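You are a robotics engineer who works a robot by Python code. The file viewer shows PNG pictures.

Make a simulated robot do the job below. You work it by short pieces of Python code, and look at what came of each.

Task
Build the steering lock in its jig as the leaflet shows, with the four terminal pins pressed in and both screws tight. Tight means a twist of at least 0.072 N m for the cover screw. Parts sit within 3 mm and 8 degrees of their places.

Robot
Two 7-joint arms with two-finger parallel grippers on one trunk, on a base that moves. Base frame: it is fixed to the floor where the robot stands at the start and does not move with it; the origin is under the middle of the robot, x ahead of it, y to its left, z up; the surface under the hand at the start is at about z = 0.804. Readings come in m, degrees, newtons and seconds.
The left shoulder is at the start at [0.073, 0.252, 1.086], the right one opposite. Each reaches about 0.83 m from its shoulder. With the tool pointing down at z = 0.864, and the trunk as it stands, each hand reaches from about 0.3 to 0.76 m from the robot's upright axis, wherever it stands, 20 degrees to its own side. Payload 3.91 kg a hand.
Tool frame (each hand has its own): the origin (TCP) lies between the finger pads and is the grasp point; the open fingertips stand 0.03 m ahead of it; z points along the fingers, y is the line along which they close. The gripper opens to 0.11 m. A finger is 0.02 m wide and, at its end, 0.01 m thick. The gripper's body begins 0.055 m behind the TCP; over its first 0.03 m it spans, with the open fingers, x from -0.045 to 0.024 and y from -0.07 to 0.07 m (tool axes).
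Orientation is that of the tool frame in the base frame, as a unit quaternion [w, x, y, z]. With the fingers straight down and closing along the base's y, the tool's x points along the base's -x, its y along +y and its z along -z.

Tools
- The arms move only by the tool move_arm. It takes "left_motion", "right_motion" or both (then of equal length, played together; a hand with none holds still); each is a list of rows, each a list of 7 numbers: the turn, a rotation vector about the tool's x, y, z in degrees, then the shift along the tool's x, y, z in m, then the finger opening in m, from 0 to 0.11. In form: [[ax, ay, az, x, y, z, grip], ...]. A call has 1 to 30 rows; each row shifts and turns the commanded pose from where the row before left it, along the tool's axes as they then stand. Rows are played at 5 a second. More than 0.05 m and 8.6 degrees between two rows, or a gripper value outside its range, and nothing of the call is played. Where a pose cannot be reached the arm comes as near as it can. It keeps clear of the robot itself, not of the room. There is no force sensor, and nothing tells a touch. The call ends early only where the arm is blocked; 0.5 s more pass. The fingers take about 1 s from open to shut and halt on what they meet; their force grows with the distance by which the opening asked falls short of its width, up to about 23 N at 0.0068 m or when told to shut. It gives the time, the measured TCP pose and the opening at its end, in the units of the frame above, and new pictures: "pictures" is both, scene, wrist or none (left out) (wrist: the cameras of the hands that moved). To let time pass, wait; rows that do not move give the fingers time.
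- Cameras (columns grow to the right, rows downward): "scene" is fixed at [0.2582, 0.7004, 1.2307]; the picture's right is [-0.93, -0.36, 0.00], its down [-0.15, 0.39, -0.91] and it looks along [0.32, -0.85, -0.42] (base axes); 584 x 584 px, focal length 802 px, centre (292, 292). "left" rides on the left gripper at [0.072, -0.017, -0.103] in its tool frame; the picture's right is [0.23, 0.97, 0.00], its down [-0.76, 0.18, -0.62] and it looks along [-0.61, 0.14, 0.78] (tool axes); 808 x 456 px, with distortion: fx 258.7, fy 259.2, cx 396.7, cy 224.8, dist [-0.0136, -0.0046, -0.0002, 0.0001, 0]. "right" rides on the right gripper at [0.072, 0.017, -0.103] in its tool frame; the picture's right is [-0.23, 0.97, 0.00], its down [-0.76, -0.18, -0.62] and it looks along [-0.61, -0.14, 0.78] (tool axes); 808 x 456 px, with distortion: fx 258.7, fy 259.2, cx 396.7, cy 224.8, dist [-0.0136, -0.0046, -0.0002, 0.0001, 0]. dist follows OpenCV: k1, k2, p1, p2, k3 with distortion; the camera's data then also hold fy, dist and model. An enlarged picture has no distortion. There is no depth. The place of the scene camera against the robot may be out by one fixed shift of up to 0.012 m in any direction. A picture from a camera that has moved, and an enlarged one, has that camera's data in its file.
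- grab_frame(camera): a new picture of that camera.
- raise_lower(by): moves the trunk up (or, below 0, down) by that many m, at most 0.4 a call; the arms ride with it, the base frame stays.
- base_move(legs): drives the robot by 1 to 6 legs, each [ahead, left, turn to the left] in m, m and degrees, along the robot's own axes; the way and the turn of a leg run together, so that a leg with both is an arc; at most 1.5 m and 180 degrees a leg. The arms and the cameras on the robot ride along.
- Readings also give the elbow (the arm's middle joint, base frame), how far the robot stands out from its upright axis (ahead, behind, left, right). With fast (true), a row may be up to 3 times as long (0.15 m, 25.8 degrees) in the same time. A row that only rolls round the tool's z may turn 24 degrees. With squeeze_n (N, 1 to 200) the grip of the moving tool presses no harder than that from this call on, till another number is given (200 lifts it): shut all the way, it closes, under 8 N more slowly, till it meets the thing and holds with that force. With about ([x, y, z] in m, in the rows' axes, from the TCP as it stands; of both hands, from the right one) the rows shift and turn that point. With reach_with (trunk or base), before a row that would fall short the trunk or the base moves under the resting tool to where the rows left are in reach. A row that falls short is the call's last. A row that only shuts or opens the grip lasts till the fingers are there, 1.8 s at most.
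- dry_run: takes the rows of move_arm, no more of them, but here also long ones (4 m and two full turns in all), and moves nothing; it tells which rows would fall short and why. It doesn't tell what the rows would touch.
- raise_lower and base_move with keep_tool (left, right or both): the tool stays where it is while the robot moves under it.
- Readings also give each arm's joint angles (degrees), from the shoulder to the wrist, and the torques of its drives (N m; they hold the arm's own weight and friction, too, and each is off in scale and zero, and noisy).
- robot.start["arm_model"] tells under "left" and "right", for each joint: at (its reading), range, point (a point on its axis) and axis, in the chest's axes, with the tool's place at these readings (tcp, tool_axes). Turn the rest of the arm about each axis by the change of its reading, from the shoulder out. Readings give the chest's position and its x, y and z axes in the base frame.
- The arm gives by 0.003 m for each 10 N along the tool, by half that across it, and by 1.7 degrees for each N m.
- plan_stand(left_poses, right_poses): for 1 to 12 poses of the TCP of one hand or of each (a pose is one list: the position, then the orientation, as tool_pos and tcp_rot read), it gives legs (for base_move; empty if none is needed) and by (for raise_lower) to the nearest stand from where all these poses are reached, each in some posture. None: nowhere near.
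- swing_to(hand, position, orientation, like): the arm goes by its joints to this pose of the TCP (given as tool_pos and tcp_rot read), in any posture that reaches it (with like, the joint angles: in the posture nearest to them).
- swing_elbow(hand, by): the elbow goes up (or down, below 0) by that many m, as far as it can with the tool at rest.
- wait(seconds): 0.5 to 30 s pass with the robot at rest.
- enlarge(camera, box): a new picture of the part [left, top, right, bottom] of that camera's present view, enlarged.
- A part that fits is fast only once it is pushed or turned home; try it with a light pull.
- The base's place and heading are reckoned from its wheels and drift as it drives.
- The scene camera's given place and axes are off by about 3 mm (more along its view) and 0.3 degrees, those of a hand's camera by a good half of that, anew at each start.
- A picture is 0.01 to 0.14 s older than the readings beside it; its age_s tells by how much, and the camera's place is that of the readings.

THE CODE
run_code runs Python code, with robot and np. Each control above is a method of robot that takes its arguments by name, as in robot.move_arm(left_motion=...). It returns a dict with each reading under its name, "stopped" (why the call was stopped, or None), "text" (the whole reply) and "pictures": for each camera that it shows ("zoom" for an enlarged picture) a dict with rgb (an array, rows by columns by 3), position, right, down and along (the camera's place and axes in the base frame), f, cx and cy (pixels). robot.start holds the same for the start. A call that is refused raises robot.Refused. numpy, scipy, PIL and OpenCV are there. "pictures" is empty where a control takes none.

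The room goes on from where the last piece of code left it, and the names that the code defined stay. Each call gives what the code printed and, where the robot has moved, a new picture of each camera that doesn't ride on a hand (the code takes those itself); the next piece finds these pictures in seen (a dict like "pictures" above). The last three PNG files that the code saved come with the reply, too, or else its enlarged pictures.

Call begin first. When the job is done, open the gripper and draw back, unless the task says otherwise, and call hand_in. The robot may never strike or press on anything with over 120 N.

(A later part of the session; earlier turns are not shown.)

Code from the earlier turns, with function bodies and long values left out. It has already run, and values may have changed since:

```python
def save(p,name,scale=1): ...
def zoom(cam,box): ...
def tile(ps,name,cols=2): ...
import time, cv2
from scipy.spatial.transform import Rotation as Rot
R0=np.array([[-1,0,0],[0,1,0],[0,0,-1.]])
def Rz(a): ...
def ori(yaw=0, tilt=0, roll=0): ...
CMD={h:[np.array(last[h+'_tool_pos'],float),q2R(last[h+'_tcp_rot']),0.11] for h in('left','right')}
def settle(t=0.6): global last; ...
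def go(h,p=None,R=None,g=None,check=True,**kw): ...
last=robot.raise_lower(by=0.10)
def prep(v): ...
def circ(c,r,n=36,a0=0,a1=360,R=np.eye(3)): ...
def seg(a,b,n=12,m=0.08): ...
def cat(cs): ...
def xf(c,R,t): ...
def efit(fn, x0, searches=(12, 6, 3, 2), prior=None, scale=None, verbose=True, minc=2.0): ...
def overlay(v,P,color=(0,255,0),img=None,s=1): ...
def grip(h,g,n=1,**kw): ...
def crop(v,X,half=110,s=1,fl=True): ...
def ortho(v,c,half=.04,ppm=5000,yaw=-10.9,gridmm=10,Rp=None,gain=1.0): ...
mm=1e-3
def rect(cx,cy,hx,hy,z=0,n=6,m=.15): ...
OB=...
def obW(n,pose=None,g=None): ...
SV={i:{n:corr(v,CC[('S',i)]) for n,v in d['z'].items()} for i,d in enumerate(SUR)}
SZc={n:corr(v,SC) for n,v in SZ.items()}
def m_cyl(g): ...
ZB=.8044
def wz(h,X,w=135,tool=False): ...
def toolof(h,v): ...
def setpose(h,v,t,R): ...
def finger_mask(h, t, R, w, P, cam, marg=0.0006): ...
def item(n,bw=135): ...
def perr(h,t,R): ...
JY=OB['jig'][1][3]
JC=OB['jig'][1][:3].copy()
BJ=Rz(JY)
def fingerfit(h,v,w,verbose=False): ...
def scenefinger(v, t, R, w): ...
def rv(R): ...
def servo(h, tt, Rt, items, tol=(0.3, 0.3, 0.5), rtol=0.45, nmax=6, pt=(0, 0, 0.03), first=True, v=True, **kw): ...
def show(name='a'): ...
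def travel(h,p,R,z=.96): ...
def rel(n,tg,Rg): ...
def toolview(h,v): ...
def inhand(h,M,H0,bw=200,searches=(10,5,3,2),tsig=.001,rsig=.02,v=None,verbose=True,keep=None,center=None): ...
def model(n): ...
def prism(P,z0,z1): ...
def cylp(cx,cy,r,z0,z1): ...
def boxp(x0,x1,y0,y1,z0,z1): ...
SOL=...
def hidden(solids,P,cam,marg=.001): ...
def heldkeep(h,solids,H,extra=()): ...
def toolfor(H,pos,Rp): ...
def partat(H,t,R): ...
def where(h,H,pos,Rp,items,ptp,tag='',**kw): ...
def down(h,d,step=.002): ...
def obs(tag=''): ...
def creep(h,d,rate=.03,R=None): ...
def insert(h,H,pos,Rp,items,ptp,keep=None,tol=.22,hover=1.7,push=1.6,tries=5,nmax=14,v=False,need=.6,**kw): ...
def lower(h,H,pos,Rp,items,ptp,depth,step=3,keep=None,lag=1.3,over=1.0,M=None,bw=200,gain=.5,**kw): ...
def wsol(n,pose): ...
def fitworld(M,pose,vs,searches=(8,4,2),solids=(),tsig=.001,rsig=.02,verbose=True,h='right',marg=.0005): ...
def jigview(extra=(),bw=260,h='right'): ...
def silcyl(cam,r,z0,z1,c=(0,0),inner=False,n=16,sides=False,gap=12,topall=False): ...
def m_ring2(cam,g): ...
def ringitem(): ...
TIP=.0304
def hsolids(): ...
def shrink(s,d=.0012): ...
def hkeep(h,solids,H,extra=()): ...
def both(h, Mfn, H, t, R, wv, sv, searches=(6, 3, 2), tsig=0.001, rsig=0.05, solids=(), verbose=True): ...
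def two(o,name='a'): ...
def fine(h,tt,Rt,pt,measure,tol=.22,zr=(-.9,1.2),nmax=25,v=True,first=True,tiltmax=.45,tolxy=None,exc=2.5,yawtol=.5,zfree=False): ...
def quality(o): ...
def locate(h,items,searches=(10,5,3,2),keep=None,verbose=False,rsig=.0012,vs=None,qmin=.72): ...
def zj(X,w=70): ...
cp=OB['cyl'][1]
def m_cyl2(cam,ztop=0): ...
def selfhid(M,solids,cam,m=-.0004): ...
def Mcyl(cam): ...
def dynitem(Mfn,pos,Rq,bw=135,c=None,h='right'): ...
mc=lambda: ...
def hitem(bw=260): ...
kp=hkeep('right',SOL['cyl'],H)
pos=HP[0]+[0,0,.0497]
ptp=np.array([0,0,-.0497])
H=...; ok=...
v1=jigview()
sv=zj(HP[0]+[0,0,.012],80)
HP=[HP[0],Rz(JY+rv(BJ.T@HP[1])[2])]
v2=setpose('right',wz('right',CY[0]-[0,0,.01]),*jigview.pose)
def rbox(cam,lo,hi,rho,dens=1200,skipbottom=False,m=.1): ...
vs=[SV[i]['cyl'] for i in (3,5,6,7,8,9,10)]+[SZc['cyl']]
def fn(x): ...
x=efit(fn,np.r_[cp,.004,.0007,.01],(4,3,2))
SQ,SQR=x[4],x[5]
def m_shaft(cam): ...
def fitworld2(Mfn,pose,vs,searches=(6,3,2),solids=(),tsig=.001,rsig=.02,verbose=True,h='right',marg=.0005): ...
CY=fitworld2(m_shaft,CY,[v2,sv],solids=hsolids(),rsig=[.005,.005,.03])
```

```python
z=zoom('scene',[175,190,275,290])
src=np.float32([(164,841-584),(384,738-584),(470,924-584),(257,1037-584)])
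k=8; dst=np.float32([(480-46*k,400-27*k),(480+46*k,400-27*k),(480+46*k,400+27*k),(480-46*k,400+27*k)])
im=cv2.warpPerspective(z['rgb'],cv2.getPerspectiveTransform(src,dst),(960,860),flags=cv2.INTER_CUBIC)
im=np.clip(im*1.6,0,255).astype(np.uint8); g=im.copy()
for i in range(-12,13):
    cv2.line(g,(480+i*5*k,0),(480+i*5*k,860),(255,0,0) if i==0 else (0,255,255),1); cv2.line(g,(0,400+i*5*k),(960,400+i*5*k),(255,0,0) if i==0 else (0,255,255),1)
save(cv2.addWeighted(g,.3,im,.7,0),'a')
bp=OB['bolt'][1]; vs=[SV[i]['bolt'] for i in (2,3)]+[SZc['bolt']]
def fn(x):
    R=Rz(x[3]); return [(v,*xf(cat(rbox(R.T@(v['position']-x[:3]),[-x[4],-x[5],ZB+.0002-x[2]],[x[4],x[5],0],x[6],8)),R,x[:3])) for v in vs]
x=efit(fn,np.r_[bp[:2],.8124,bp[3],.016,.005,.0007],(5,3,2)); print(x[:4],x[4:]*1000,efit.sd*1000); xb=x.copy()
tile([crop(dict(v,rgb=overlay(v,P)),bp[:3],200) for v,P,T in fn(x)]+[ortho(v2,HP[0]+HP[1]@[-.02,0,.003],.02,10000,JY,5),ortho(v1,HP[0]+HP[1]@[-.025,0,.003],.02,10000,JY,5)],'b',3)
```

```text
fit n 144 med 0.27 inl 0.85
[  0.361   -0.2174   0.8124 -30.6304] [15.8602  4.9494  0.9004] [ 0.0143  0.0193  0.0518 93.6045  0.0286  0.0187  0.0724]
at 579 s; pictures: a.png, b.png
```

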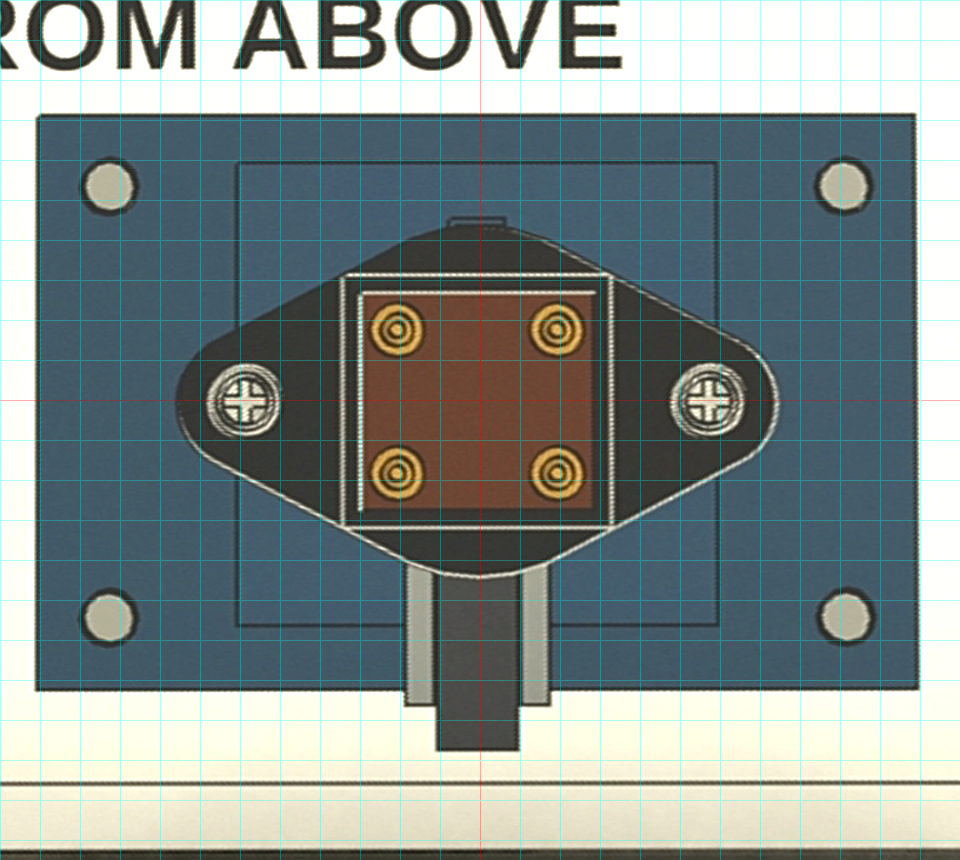

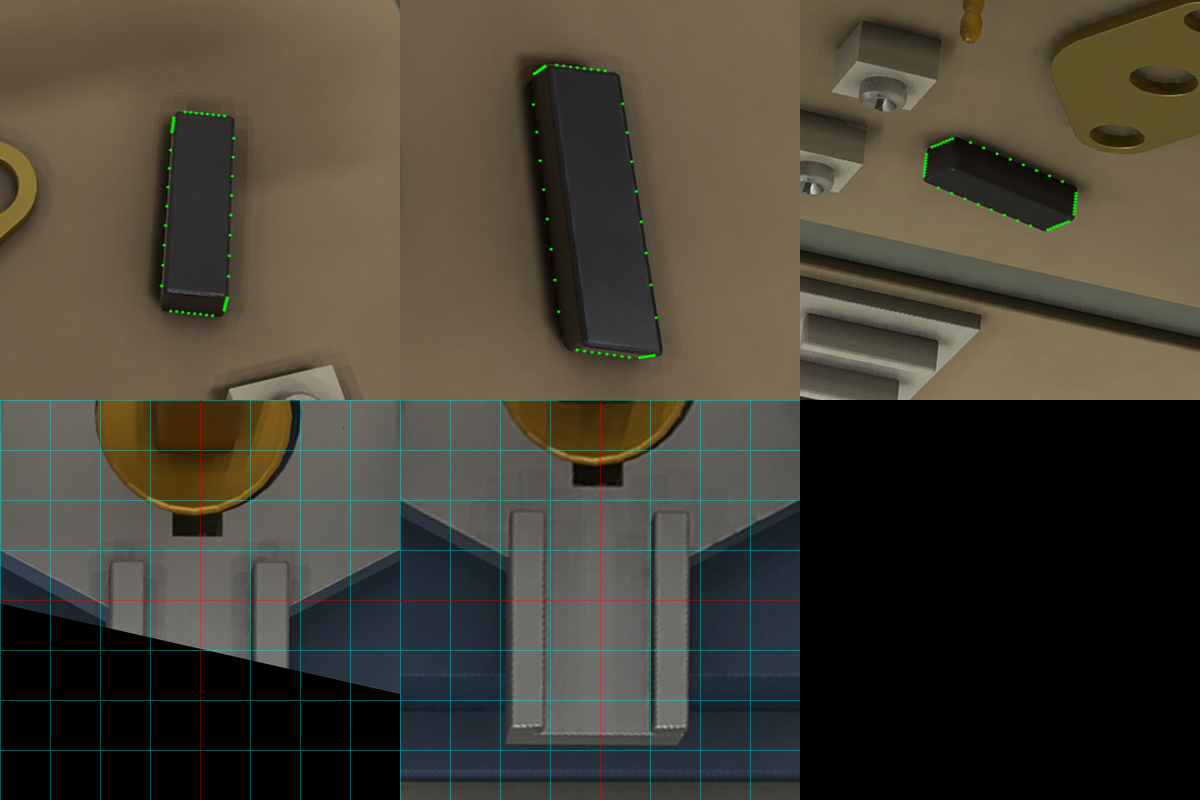

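```python
def m_bolt(cam): return cat(rbox(cam,[-xb[4],-xb[5],-.0078],[xb[4],xb[5],0],xb[6],9))
SOL['bolt']=[boxp(-.016,.016,-.005,.005,-.008,0)]
OB['bolt'][1]=xb[:4].copy(); bp=xb[:4]
def pick(n,Mfn,depth,open_,yaw=None,tolxy=(.6,.35),zr=(-.5,.5),off=(0,0),bw=135,z=.94,hov=.015,exc=2.5,extra=None,keep=None):
    p=OB[n][1]; Rq=Rz(p[3]); Rp=ori(p[3] if yaw is None else yaw); tt=p[:3]+[0,0,TIP-depth]-Rp@[off[0],off[1],0]
    travel('right',tt+[0,0,hov+.012],Rp,z=z); grip('right',open_,squeeze_n=12); settle(.5)
    def m():
        it=dynitem(Mfn,p[:3],Rq,bw)
        if extra is not None: it=[(it[0][0],bw,cat([it[0][2],extra]))]
        return locate('right',it,keep=keep)
    t,R,ok=fine('right',tt+[0,0,hov],Rp,(0,0,.03),m,tol=.8,zr=(-2,2))
    t,R,ok=fine('right',tt,Rp,(0,0,.03),m,tolxy=tolxy,zr=zr,exc=exc,nmax=30); print('q',round(locate.q,2))
    return t,R,ok
t,R,ok=pick('bolt',m_bolt,.004,.02,zr=(-.4,.6)); o1=locate.o[0]; assert ok
H=rel('bolt',t,R); H=(H[0]*[1,0,1],H[1])
grip('right',.0,squeeze_n=5); settle(1); grip('right',.0,squeeze_n=12); settle(.5)
go('right',CMD['right'][0]+[0,0,.02],step=.006,v=False)
BPOS=HP[0]+HP[1]@[-.0282,0,.008]
tt,Rt=toolfor(H,BPOS+[0,0,.015],HP[1])
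travel('right',tt+[0,0,.02],Rt,z=.94)
def asm(): return hsolids()+wsol('cyl',CY)[:1]
def m_chan(): return cat([seg((-.0165,s*y,.003),(-.0375,s*y,.003),10) for s in(1,-1) for y in(.0056,.0089)])
def hitem(bw=260,c=(0,0,.015)): return [(HP[0]+HP[1]@c,bw,xf(model('housing'),HP[1],HP[0]))]
kp=hkeep('right',SOL['bolt'],H,[wsol('cyl',CY)[0],wsol('cyl',CY)[1]])
t,R,ok=fine('right',tt,Rt,H[0],lambda:locate('right',hitem(),keep=kp,verbose=True),tol=1,zr=(-2,2)); o2=locate.o[0]
wv=wz('right',H[0],135,tool=True); sv=zj(BPOS+[0,0,.008],70)
H=both('right',m_bolt,H,t,R,wv,sv,solids=asm(),rsig=.02)
two([o1,o2]+both.o)
```

```text
grip 0.0202
fine True iters 2 e [-0.2   0.55 -1.19] rot [-0.12  0.08  0.24]
fine True iters 3 e [ 0.38 -0.23  0.58] rot [-0.19 -0.02  0.19]
q 0.89
grip 0.0094
grip 0.0094
  locate q 0.97 n 38 shift [ 0.6  0.1 -1. ] sd [0.25 0.03 0.31]
  locate q 1.00 n 26 shift [0.1 0.4 0. ] sd [0.32 0.03 0.39]
  locate q 0.97 n 31 shift [ 0.   0.2 -0.3] sd [0.3  0.03 0.37]
fine True iters 2 e [ 0.37 -0.28 -0.22] rot [-0.12 -0.07 -0.08]
fit n 38 med 0.1 inl 0.92
in hand [ 0.73  0.43 26.3 ] shift [ 0.33  0.43 -0.68] turn [-0.62  0.53  0.  ] axis [-0.012 -0.012 -1.   ] sd [0.05 0.08 0.09 0.51 0.14 0.36]
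at 607 s; pictures: scene, a.png
```

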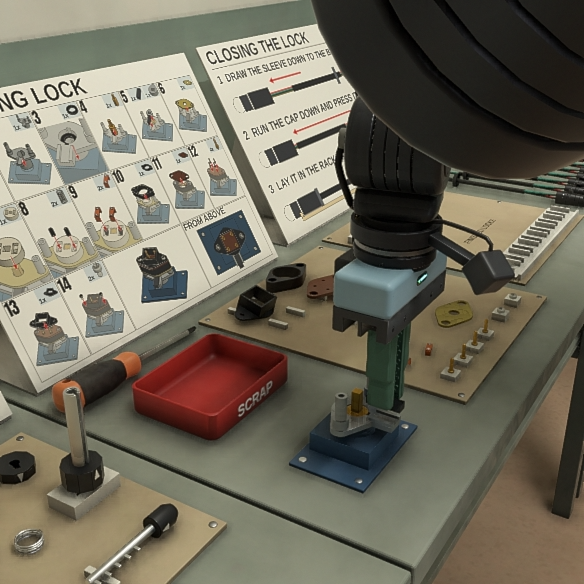

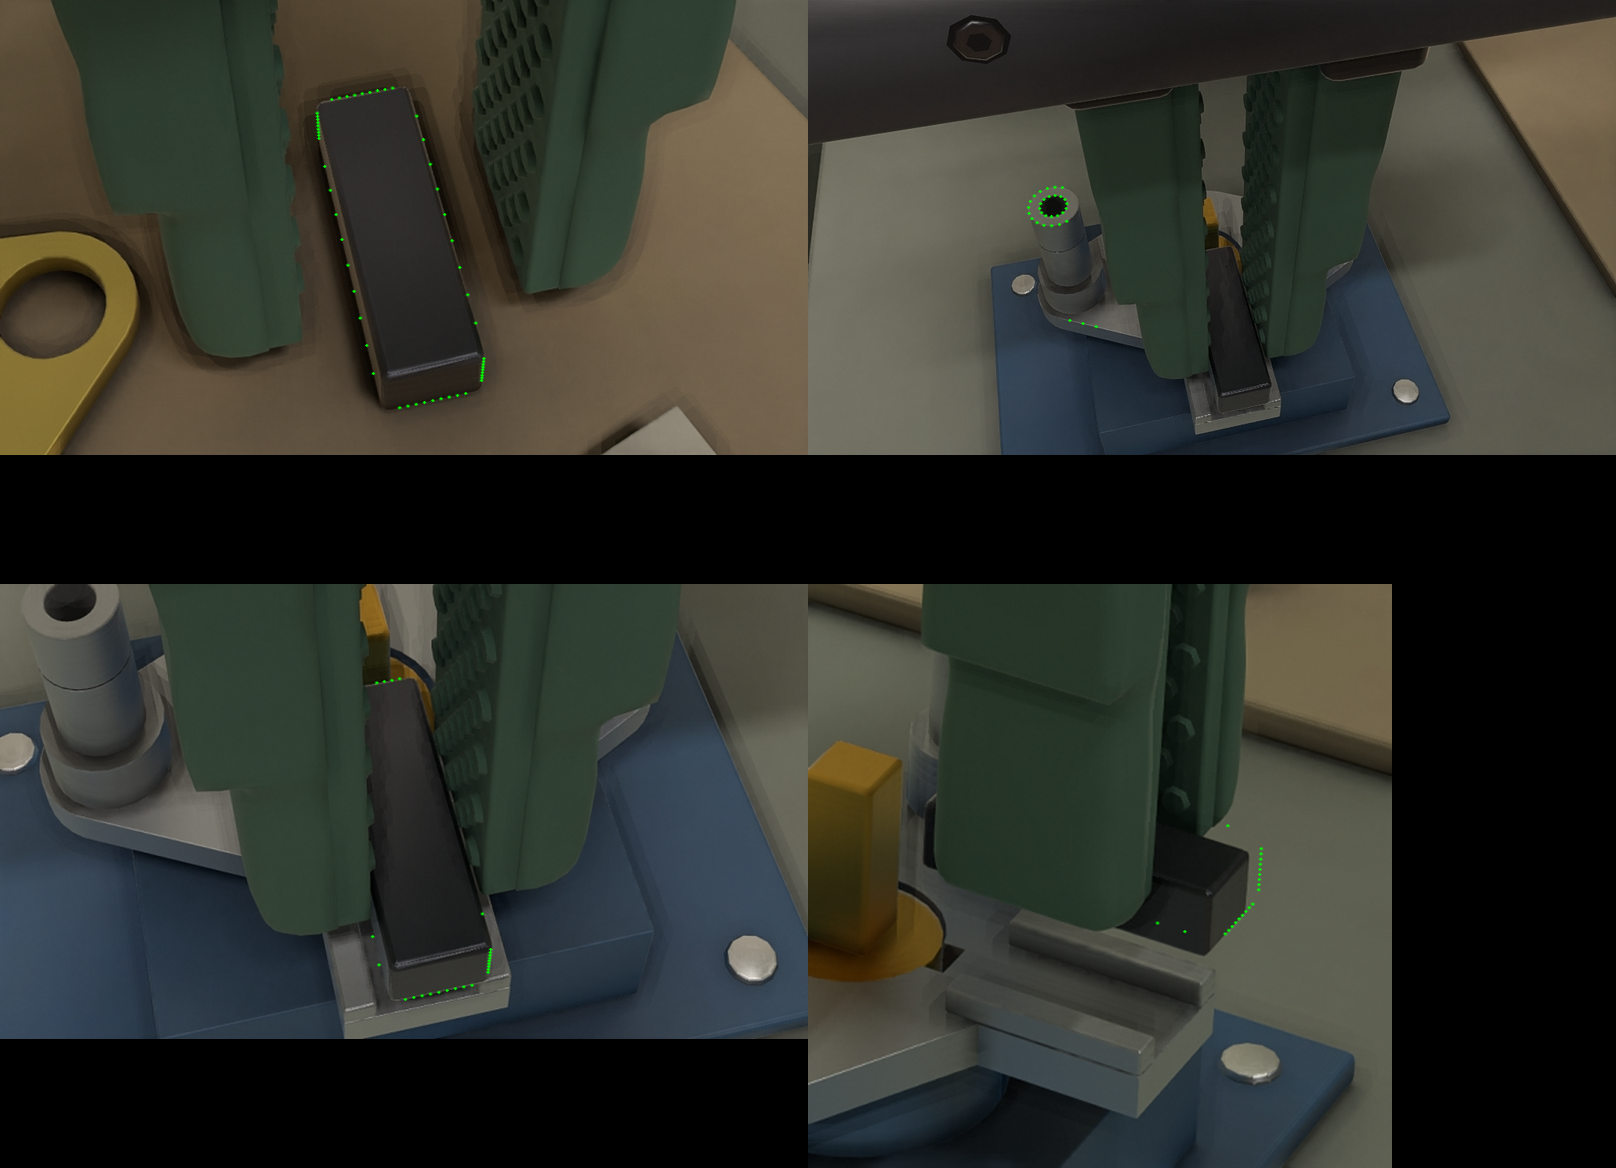

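```python
def aitem(bw=260,c=(0,0,.005),extra=()):
    return [(HP[0]+HP[1]@c,bw,cat([xf(cat([model('housing'),m_chan()]),HP[1],HP[0]),obW('jig')]+list(extra)))]
JSOL=[boxp(-.028,.03,-.03,.03,-.018,-.002)@BJ.T+JC]
def akeep(h,solids,H,extra=()):
    hk=heldkeep(h,solids,H) if len(solids) else (lambda P,cam:np.ones(len(P),bool))
    hs=wsol('housing',HP); extra=list(extra)
    def keep(P,cam):
        z=P[:,2]-HP[0][2]; k=hk(P,cam)
        k&=~hidden(extra,P,cam,.0007) if extra else True
        k&=np.where(z<-.01,~hidden(hs,P,cam,.0012),True)
        k&=np.where(z<-.025,~hidden(JSOL,P,cam,.001),True)
        k&=np.where((z>=-.01)&(z<.02),~hidden(hs[4:],P,cam,.0005),True)
        k&=np.where(abs(z)<.001,~hidden(hs[3:4],P,cam,.0005),True)
        return k
    return keep
H=rel('bolt',*[x for x in (np.zeros(3),np.eye(3))]); H=(np.array([.0004,0,.027]),R0.copy())
kp=akeep('right',SOL['bolt'],H,wsol('cyl',CY)[:2])
t,R=locate('right',aitem(),keep=kp,verbose=True); o2=locate.o[0]
H=both('right',m_bolt,H,t,R,wv,sv,solids=asm(),rsig=.01)
two([o2]+both.o)
```

```text
locate q 0.93 n 89 shift [ 0.6  0.1 -0.8] sd [0.05 0.02 0.07]
fit n 52 med 0.13 inl 0.83
in hand [-0.    0.22 27.8 ] shift [-0.4   0.22  0.8 ] turn [-0.14 -0.59 -0.02] axis [ 0.01  -0.002 -1.   ] sd [0.02 0.06 0.03 0.28 0.1  0.23]
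at 607 s; pictures: a.png
```

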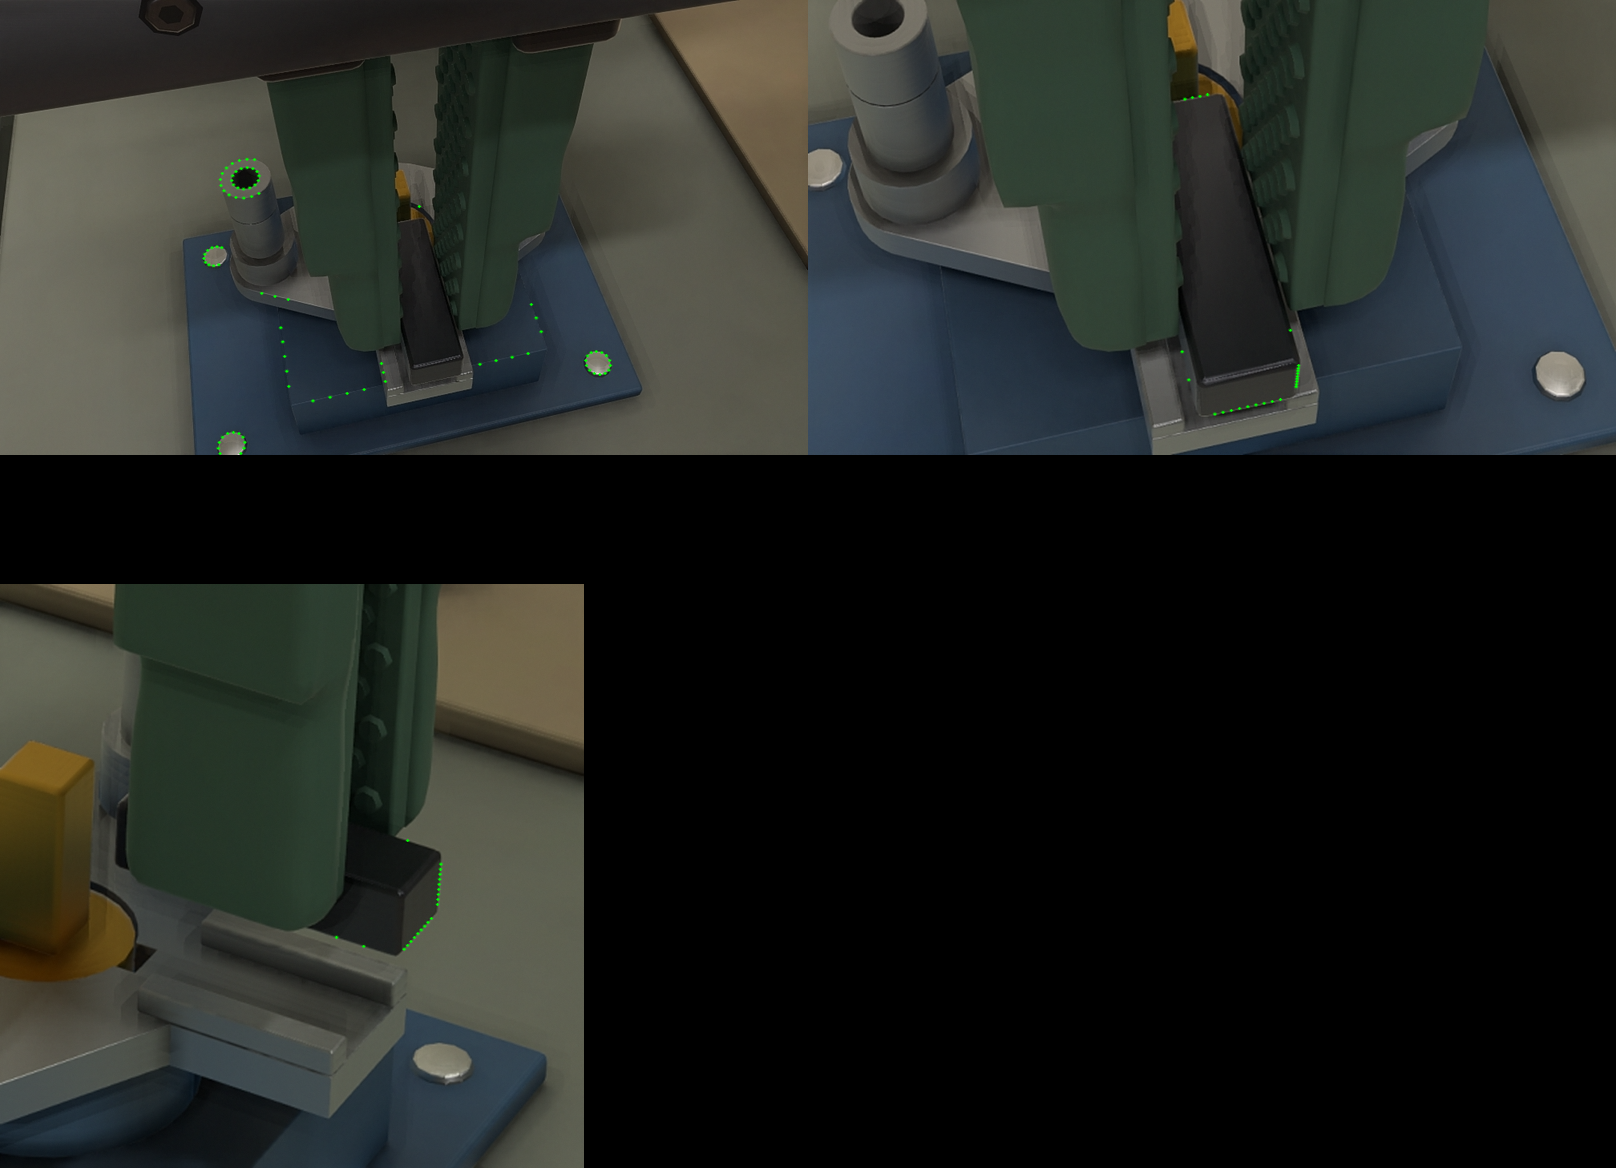

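```python
def insert(h,H,pos,Rp,items,ptp,keep=None,tol=.22,tolxy=None,hover=1.7,push=1.6,tries=5,nmax=25,v=True,need=.6,**kw):
    ptp=np.array(ptp); pt=H[0]+H[1]@ptp
    for k in range(tries):
        tt,Rt=toolfor(H,pos+[0,0,hover*mm],Rp)
        t,R,ok=fine(h,tt,Rt,pt,lambda:locate(h,items,keep=keep,**kw),tol=tol,tolxy=tolxy,zr=(.4-hover,1.2),nmax=nmax,v=v)
        e=Rp.T@(t+R@pt-(pos+Rp@ptp))*1000; print('hover',e.round(2),ok)
        if not ok: continue
        go(h,CMD[h][0]+[0,0,-(e[2]+push)*mm],v=False); settle(.5)
        e=where(h,H,pos,Rp,items,ptp,'push',keep=keep,**kw)
        if e[2]<-need: return True
    return False
H=(np.array([0,.0001,.0277]),H[1]); ptp=np.array([0,0,-.008]); pos=BPOS+[0,0,.003]
ok=insert('right',H,pos,HP[1],aitem(),ptp,kp,tolxy=(.5,.22)); print(ok)
if ok:
    e,H,ok=lower('right',H,pos,HP[1],aitem(),ptp,3,step=2,keep=kp,over=.3); print(ok)
two([locate.o[0],(zj(BPOS),np.zeros((1,3)),0)])
```

```text
fine True iters 5 e [ 0.2   0.09 -0.52] rot [-0.16 -0.23  0.07]
hover [0.11 0.18 1.18] True
push part err [ 0.25  0.2  -1.44] rot [ 0.01 -0.26  0.09] act-cmd [-0.54 -1.13 -0.64]
True
start part err [ 0.25  0.2  -1.44] rot [ 0.01 -0.26  0.09] act-cmd [-0.54 -1.12 -0.64]
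down 1.9 part err [-0.73 -0.27 -2.73] rot [ 0.06 -0.37  0.09] act-cmd [-1.53 -1.34 -0.06]
down 1.0 part err [-0.74 -0.18 -2.88] rot [ 0.03 -0.4   0.06] act-cmd [-1.92 -1.28  0.78]
True
at 616 s; pictures: scene, a.png
```

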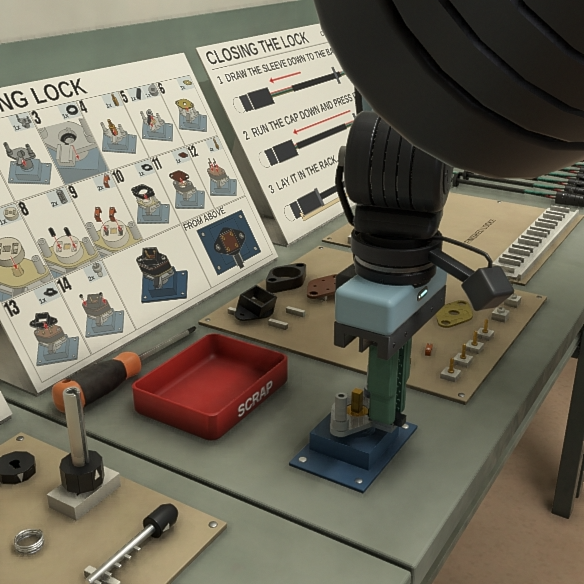

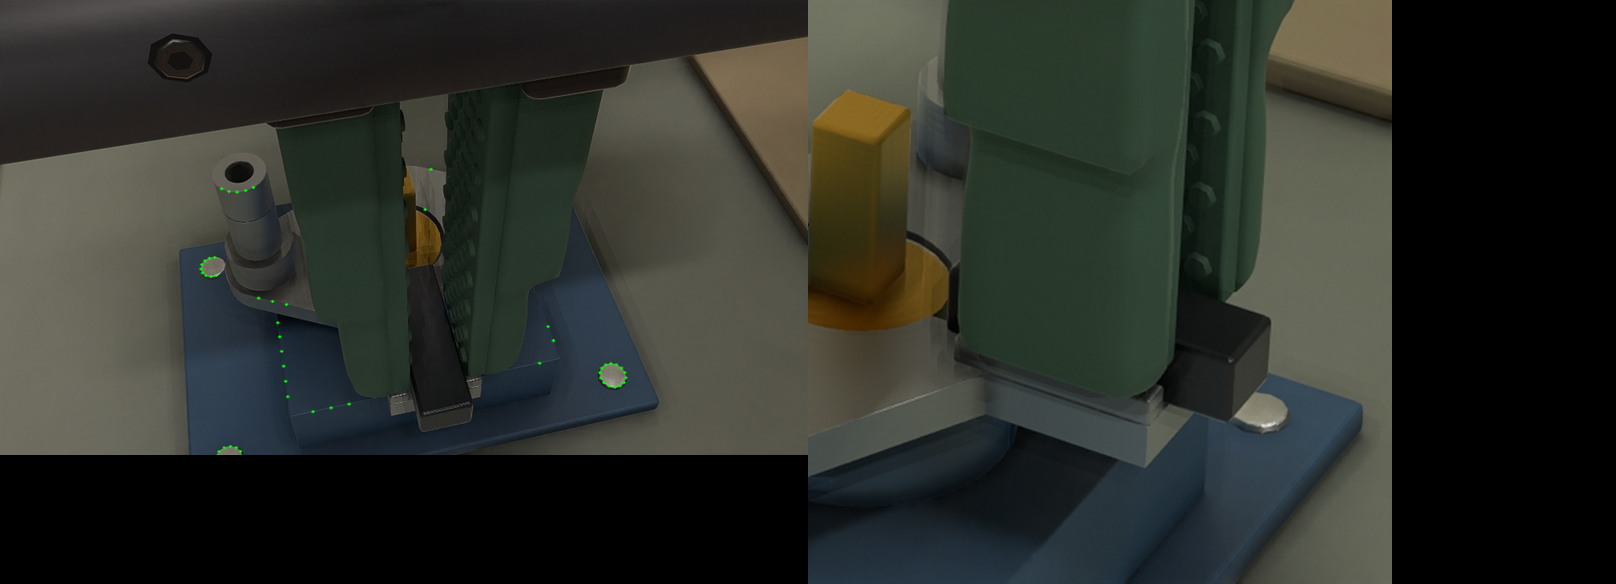

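```python
e=np.array([-.74,-.18,-2.88])
for k in range(6):
    go('right',CMD['right'][0]+HP[1]@[-e[0]*.7*mm,-e[1]*.5*mm,(.9 if k==0 else 0)*mm],v=False); settle(.5)
    e=where('right',H,pos,HP[1],aitem(),ptp,'adj',keep=kp)
    if abs(e[0])<.45 and e[2]<-1.8: break
grip('right',.015); settle(.5)
go('right',CMD['right'][0]+[0,0,.035],step=.01,v=False); grip('right',.08)
go('right',HP[0]+[0,0,.075],ori(JY),v=False); settle(.5)
BO=[BPOS.copy(),HP[1].copy()]
def inspect(extra):
    global HP
    v1=jigview(extra); sv=zj(HP[0]+[0,0,.012],90)
    hp_=fitworld(model('housing'),HP,[v1,sv],solids=extra); HP=[hp_[0],Rz(JY+rv(BJ.T@hp_[1])[2])]
    return v1,sv
v1,sv=inspect(wsol('cyl',CY)[:1]+wsol('bolt',BO))
BO=fitworld2(m_bolt,BO,[v1,sv],solids=hsolids(),rsig=[.005,.005,.03]); o=fitworld.o
v2=setpose('right',wz('right',CY[0]-[0,0,.01]),*jigview.pose)
CY=fitworld2(m_shaft,CY,[v2,sv],solids=hsolids()[1:],rsig=[.005,.005,.03]); two(o+fitworld.o)
```

```text
adj part err [-0.74 -0.21 -2.86] rot [ 0.04 -0.38  0.08] act-cmd [-2.44 -1.32 -0.1 ]
adj part err [ 0.86 -0.66 -2.31] rot [-0.16  0.03 -0.08] act-cmd [-1.21 -2.    0.44]
adj part err [-0.18 -0.19 -2.66] rot [ 0.03 -0.17  0.02] act-cmd [-1.76 -1.87  0.1 ]
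grip 0.0154
grip 0.08
fit n 230 med 0.22 inl 0.94
pose rel jig [-0.08  0.34 16.9 ] rot [ 0.18 -0.03  0.41] sd [0.01 0.02 0.02 0.03 0.03 0.02]
q 0.86 pose rel housing [-28.11   0.31   7.77] rot [-0.1   0.21 -0.66] sd [0.03 0.03 0.03 0.18 0.15 0.09]
q 0.88 pose rel housing [-0.38  0.31 19.82] rot [ 0.39 -0.05  1.21] sd [0.02 0.02 0.02 0.18 0.1  0.29]
at 624 s; pictures: scene, a.png
```

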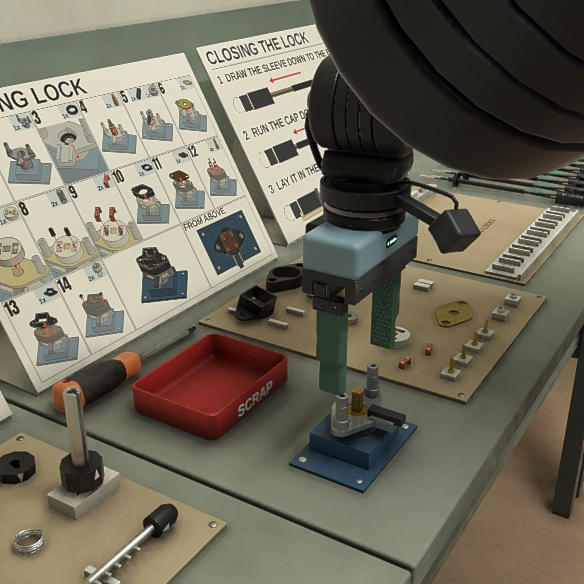

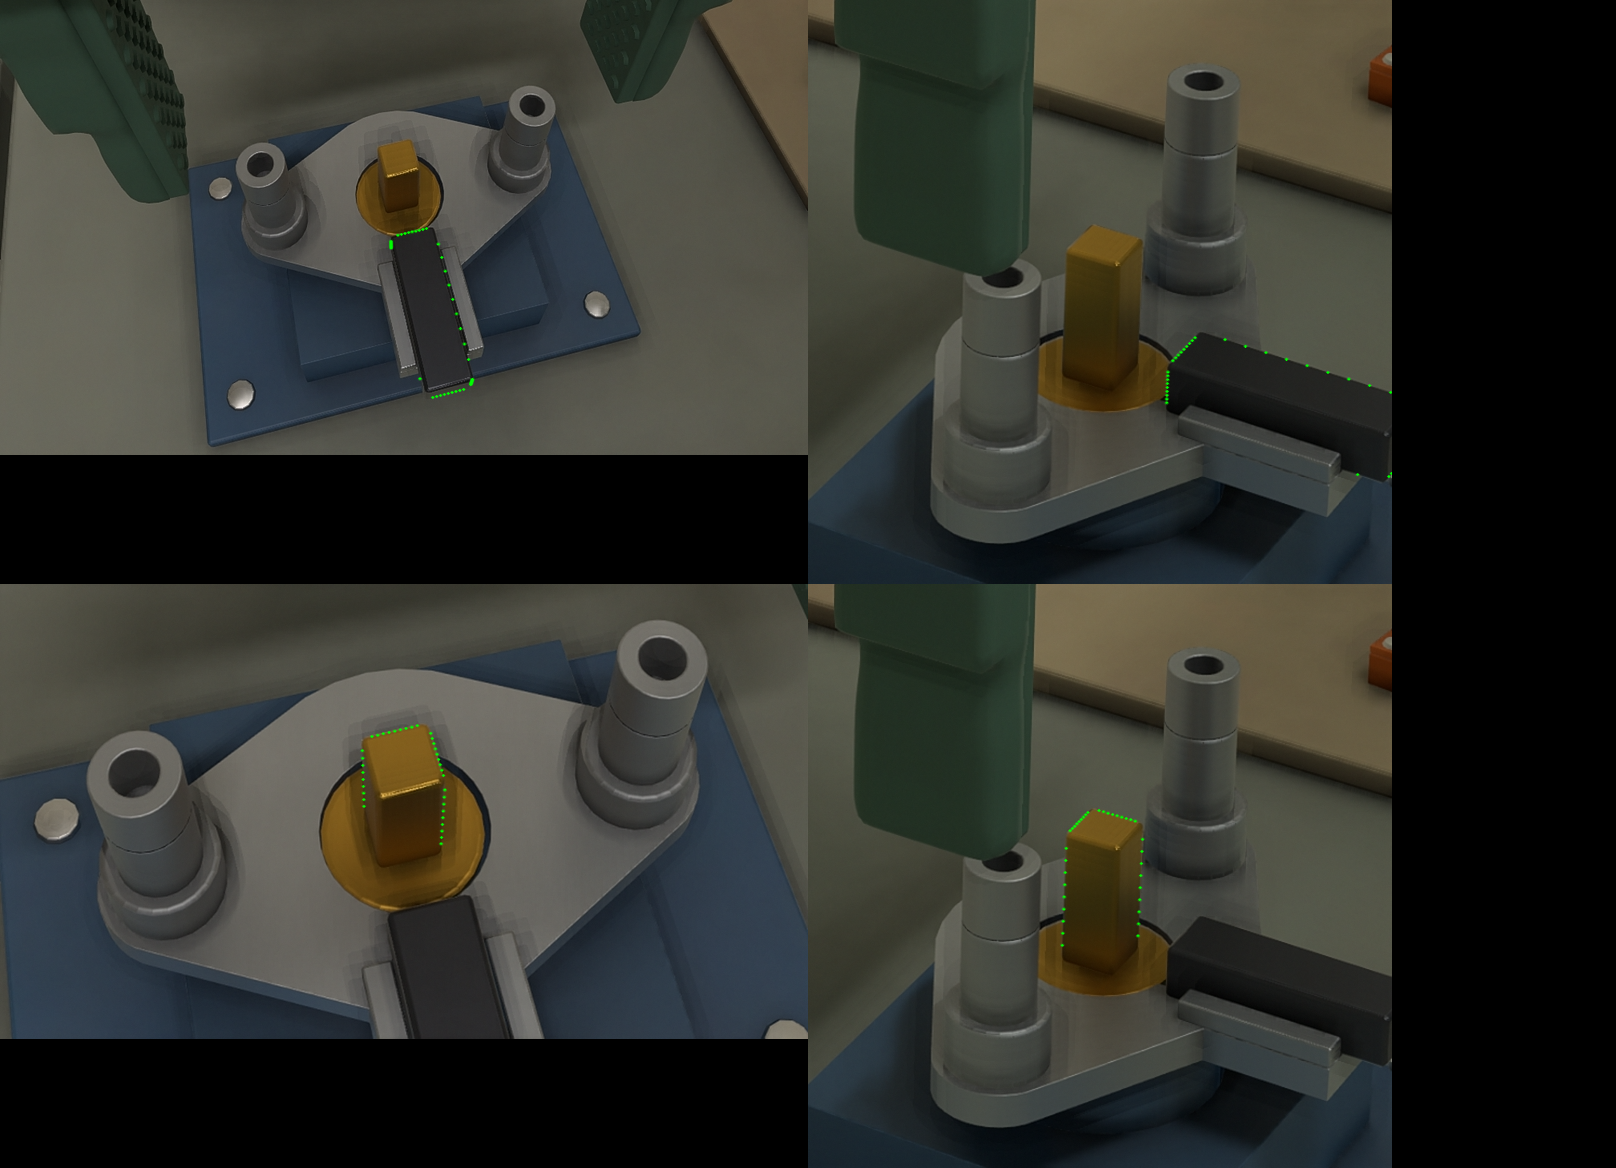

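```python
SOL['cam']=[prism(model('cam')[0][:42],-.0078,0)]
Mcam=lambda cam:model('cam')
t,R,ok=pick('cam',Mcam,.0036,.036,yaw=OB['cam'][1][3]+90,off=(0,.00249),tolxy=(.5,.4)); o1=locate.o[0]; assert ok
H=rel('cam',t,R)
grip('right',.0,squeeze_n=4); settle(1); grip('right',.0,squeeze_n=12); settle(.5)
go('right',CMD['right'][0]+[0,0,.02],step=.006,v=False); settle(.5)
H=inhand('right',model('cam'),H,135)
CYR=Rz(JY+rv(BJ.T@CY[1])[2]-.4)
tt,Rt=toolfor(H,CY[0]+[0,0,.0078+.012],CYR)
travel('right',tt+[0,0,.02],Rt,z=.95)
EX=wsol('cyl',CY)[:2]+wsol('bolt',BO)
kp=akeep('right',SOL['cam'],H,EX)
t,R,ok=fine('right',tt,Rt,H[0],lambda:locate('right',aitem(300),keep=kp,verbose=True),tol=1,zr=(-2,2)); o2=locate.o[0]
wv=wz('right',H[0],135,tool=True); sv=zj(CY[0]+[0,0,.008],70)
H=both('right',Mcam,H,t,R,wv,sv,solids=asm(),rsig=.02)
two([o1,o2]+both.o)
```

```text
grip 0.0357
fine True iters 1 e [-0.   -0.02 -0.68] rot [-0.21  0.02  0.23]
fine True iters 5 e [ 0.33 -0.04  0.04] rot [-0.32 -0.    0.24]
q 0.97
grip 0.0264
grip 0.0261
fit n 61 med 0.09 inl 1.0
in hand [ 0.23  2.57 26.33] shift [-0.08  0.02 -0.49] turn [-0.01 -0.1  -0.02] sd [0.13 0.03 0.23 0.21 0.22 0.18]
  locate q 0.92 n 191 shift [-0.1 -0.3  0.1] sd [0.02 0.03 0.07]
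fine True iters 0 e [-0.65 -0.21  0.17] rot [0.12 0.12 0.07]
fit n 106 med 0.16 inl 0.93
in hand [ 0.18  2.55 26.49] shift [-0.05 -0.01  0.15] turn [0.09 0.02 0.05] axis [ 0.002 -0.004 -1.   ] sd [0.01 0.01 0.01 0.08 0.07 0.1 ]
at 649 s; pictures: scene, a.png
```

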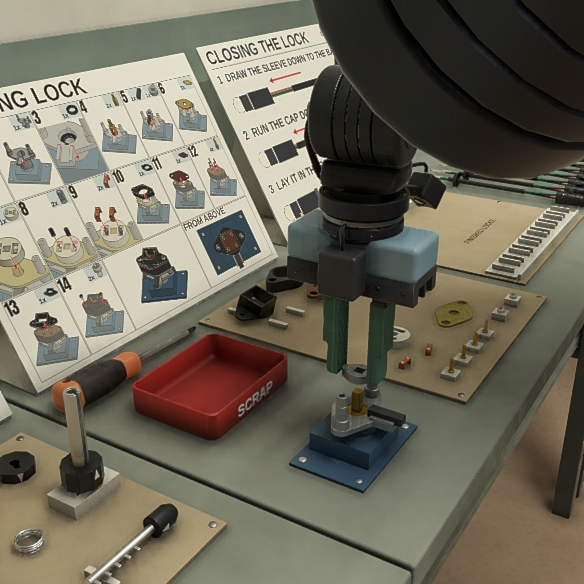

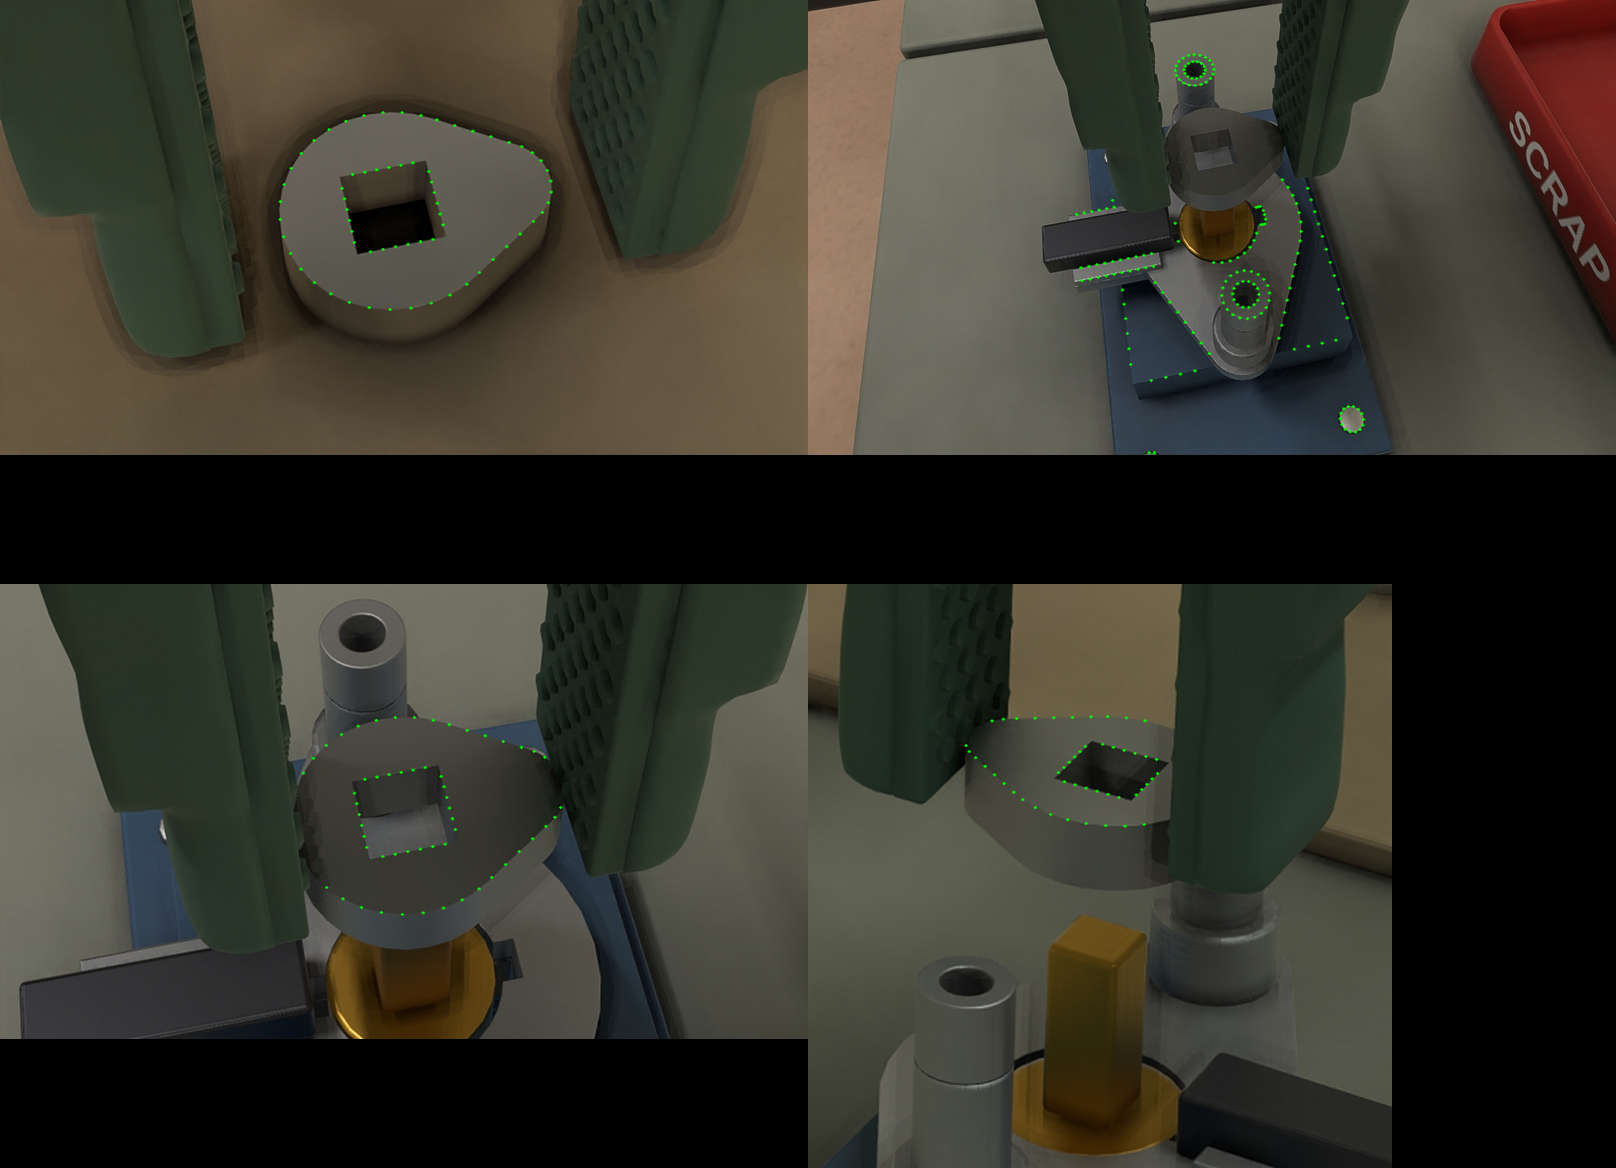

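```python
kp=akeep('right',SOL['cam'],H,EX); ptp=np.array([0,0,-.0078]); pos=CY[0]+[0,0,.0078]; IT=aitem(300)
ok=insert('right',H,pos,CYR,IT,ptp,kp,tol=.22); print(ok)
if ok:
    e,H,ok=lower('right',H,pos,CYR,IT,ptp,14.6,step=2.5,keep=kp,over=0,M=model('cam')); print(ok)
two([locate.o[0],(zj(HP[0]+[0,0,.012]),np.zeros((1,3)),0)])
```

```text
fine True iters 4 e [ 0.15 -0.15 -0.92] rot [0.05 0.06 0.03]
hover [ 0.21 -0.04  0.78] True
push part err [ 0.61  0.27 -2.07] rot [-0.    0.1   0.05] act-cmd [-0.63 -1.16 -1.56]
True
start part err [ 0.61  0.27 -2.06] rot [-0.    0.1   0.06] act-cmd [-0.64 -1.16 -1.55]
down 2.5 part err [ 0.8   0.42 -3.91] rot [ 0.07 -0.01  0.01] act-cmd [-0.2  -1.13 -0.66]
down 2.5 part err [ 0.21  1.14 -7.07] rot [0.35 0.24 0.31] act-cmd [-0.22 -0.21 -1.29]
down 2.5 part err [-0.17 -0.39 -8.74] rot [0.11 0.36 0.09] act-cmd [-0.57 -0.93 -0.81]
down 2.5 part err [ -0.52   0.31 -10.64] rot [8.29 5.58 0.24] act-cmd [-0.33 -2.03 -0.35]
down 2.5 part err [  0.17  -1.28 -13.87] rot [ 0.13  0.27 -0.17] act-cmd [-0.74 -1.95 -0.92]
down 1.0 part err [ -0.28  -1.19 -15.24] rot [ 0.15  0.09 -0.31] act-cmd [-1.25 -2.45 -1.29]
True
at 662 s; pictures: scene, a.png
```

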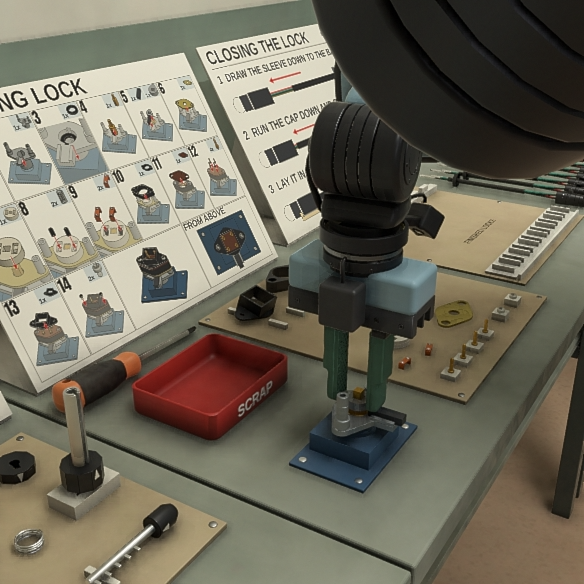

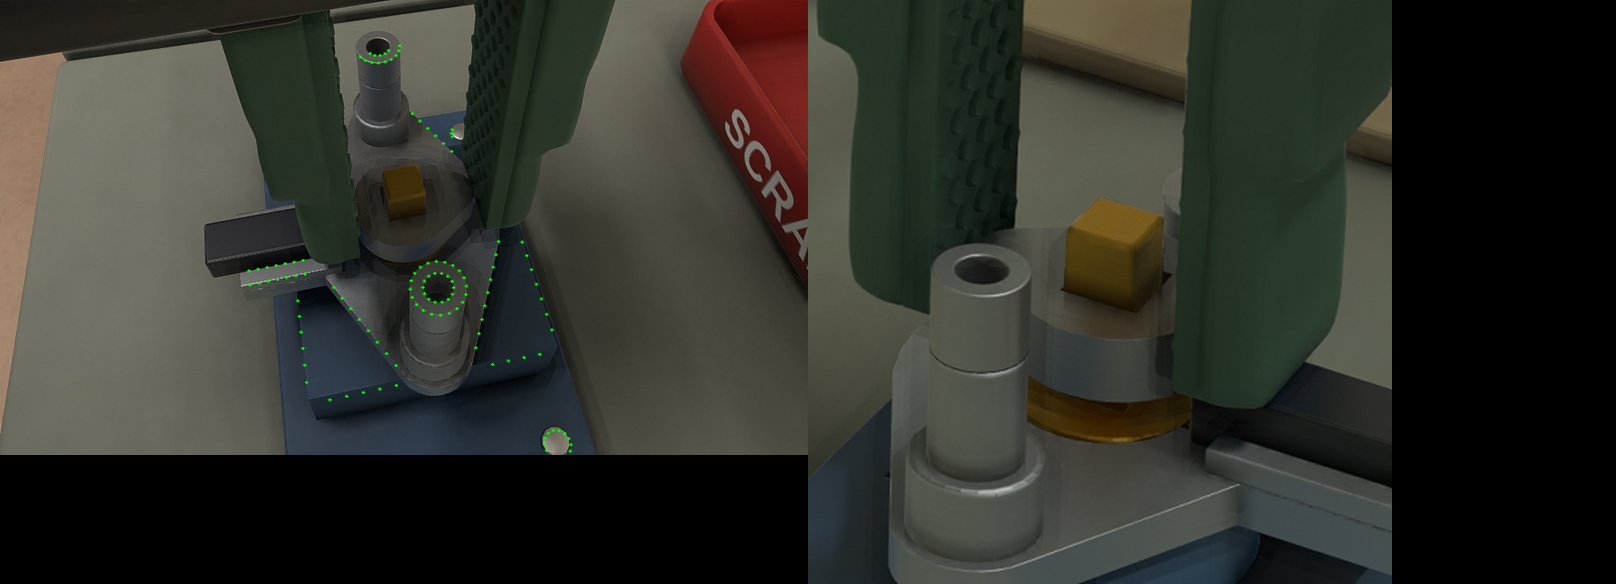

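```python
grip('right',.032); settle(.5)
go('right',CMD['right'][0]+[0,0,.035],step=.01,v=False); grip('right',.08)
go('right',HP[0]+[0,0,.075],ori(JY),v=False); settle(.5)
CA=[HP[0]+HP[1]@[-.0003,-.0005,.0078],HP[1].copy()]
v1,sv=inspect(wsol('cyl',CY)[:1]+wsol('bolt',BO)+wsol('cam',CA))
BO=fitworld2(m_bolt,BO,[v1,sv],solids=hsolids()+wsol('cam',CA),rsig=[.005,.005,.03])
v2=setpose('right',wz('right',CY[0]-[0,0,.01]),*jigview.pose)
CA=fitworld2(Mcam,CA,[v2,sv],(10,6,3,2),solids=hsolids()[1:]+wsol('cyl',CY)[:1],rsig=[.02,.02,.05]); o=fitworld.o
CY[0][:2]=CA[0][:2]
CY=fitworld2(m_shaft,CY,[v2,sv],solids=hsolids()[1:]+wsol('cam',CA),rsig=[.005,.005,.03]); two(o+fitworld.o)
```

```text
grip 0.0317
grip 0.0805
fit n 193 med 0.21 inl 0.98
pose rel jig [-0.21 -0.34 16.89] rot [ 0.18 -0.05  0.84] sd [0.01 0.02 0.02 0.03 0.03 0.02]
q 0.67 pose rel housing [-27.99   0.2    7.8 ] rot [ 0.84  0.29 -0.66] sd [0.03 0.04 0.03 0.51 0.15 0.1 ]
q 0.98 pose rel housing [-0.12  0.19  7.59] rot [ 0.48 -0.79  0.51] sd [0.01 0.01 0.02 0.13 0.1  0.13]
q 0.84 pose rel housing [ 0.01 -0.01 19.86] rot [0.39 0.68 0.14] sd [0.03 0.02 0.02 0.21 0.24 0.3 ]
at 669 s; pictures: scene, a.png
```

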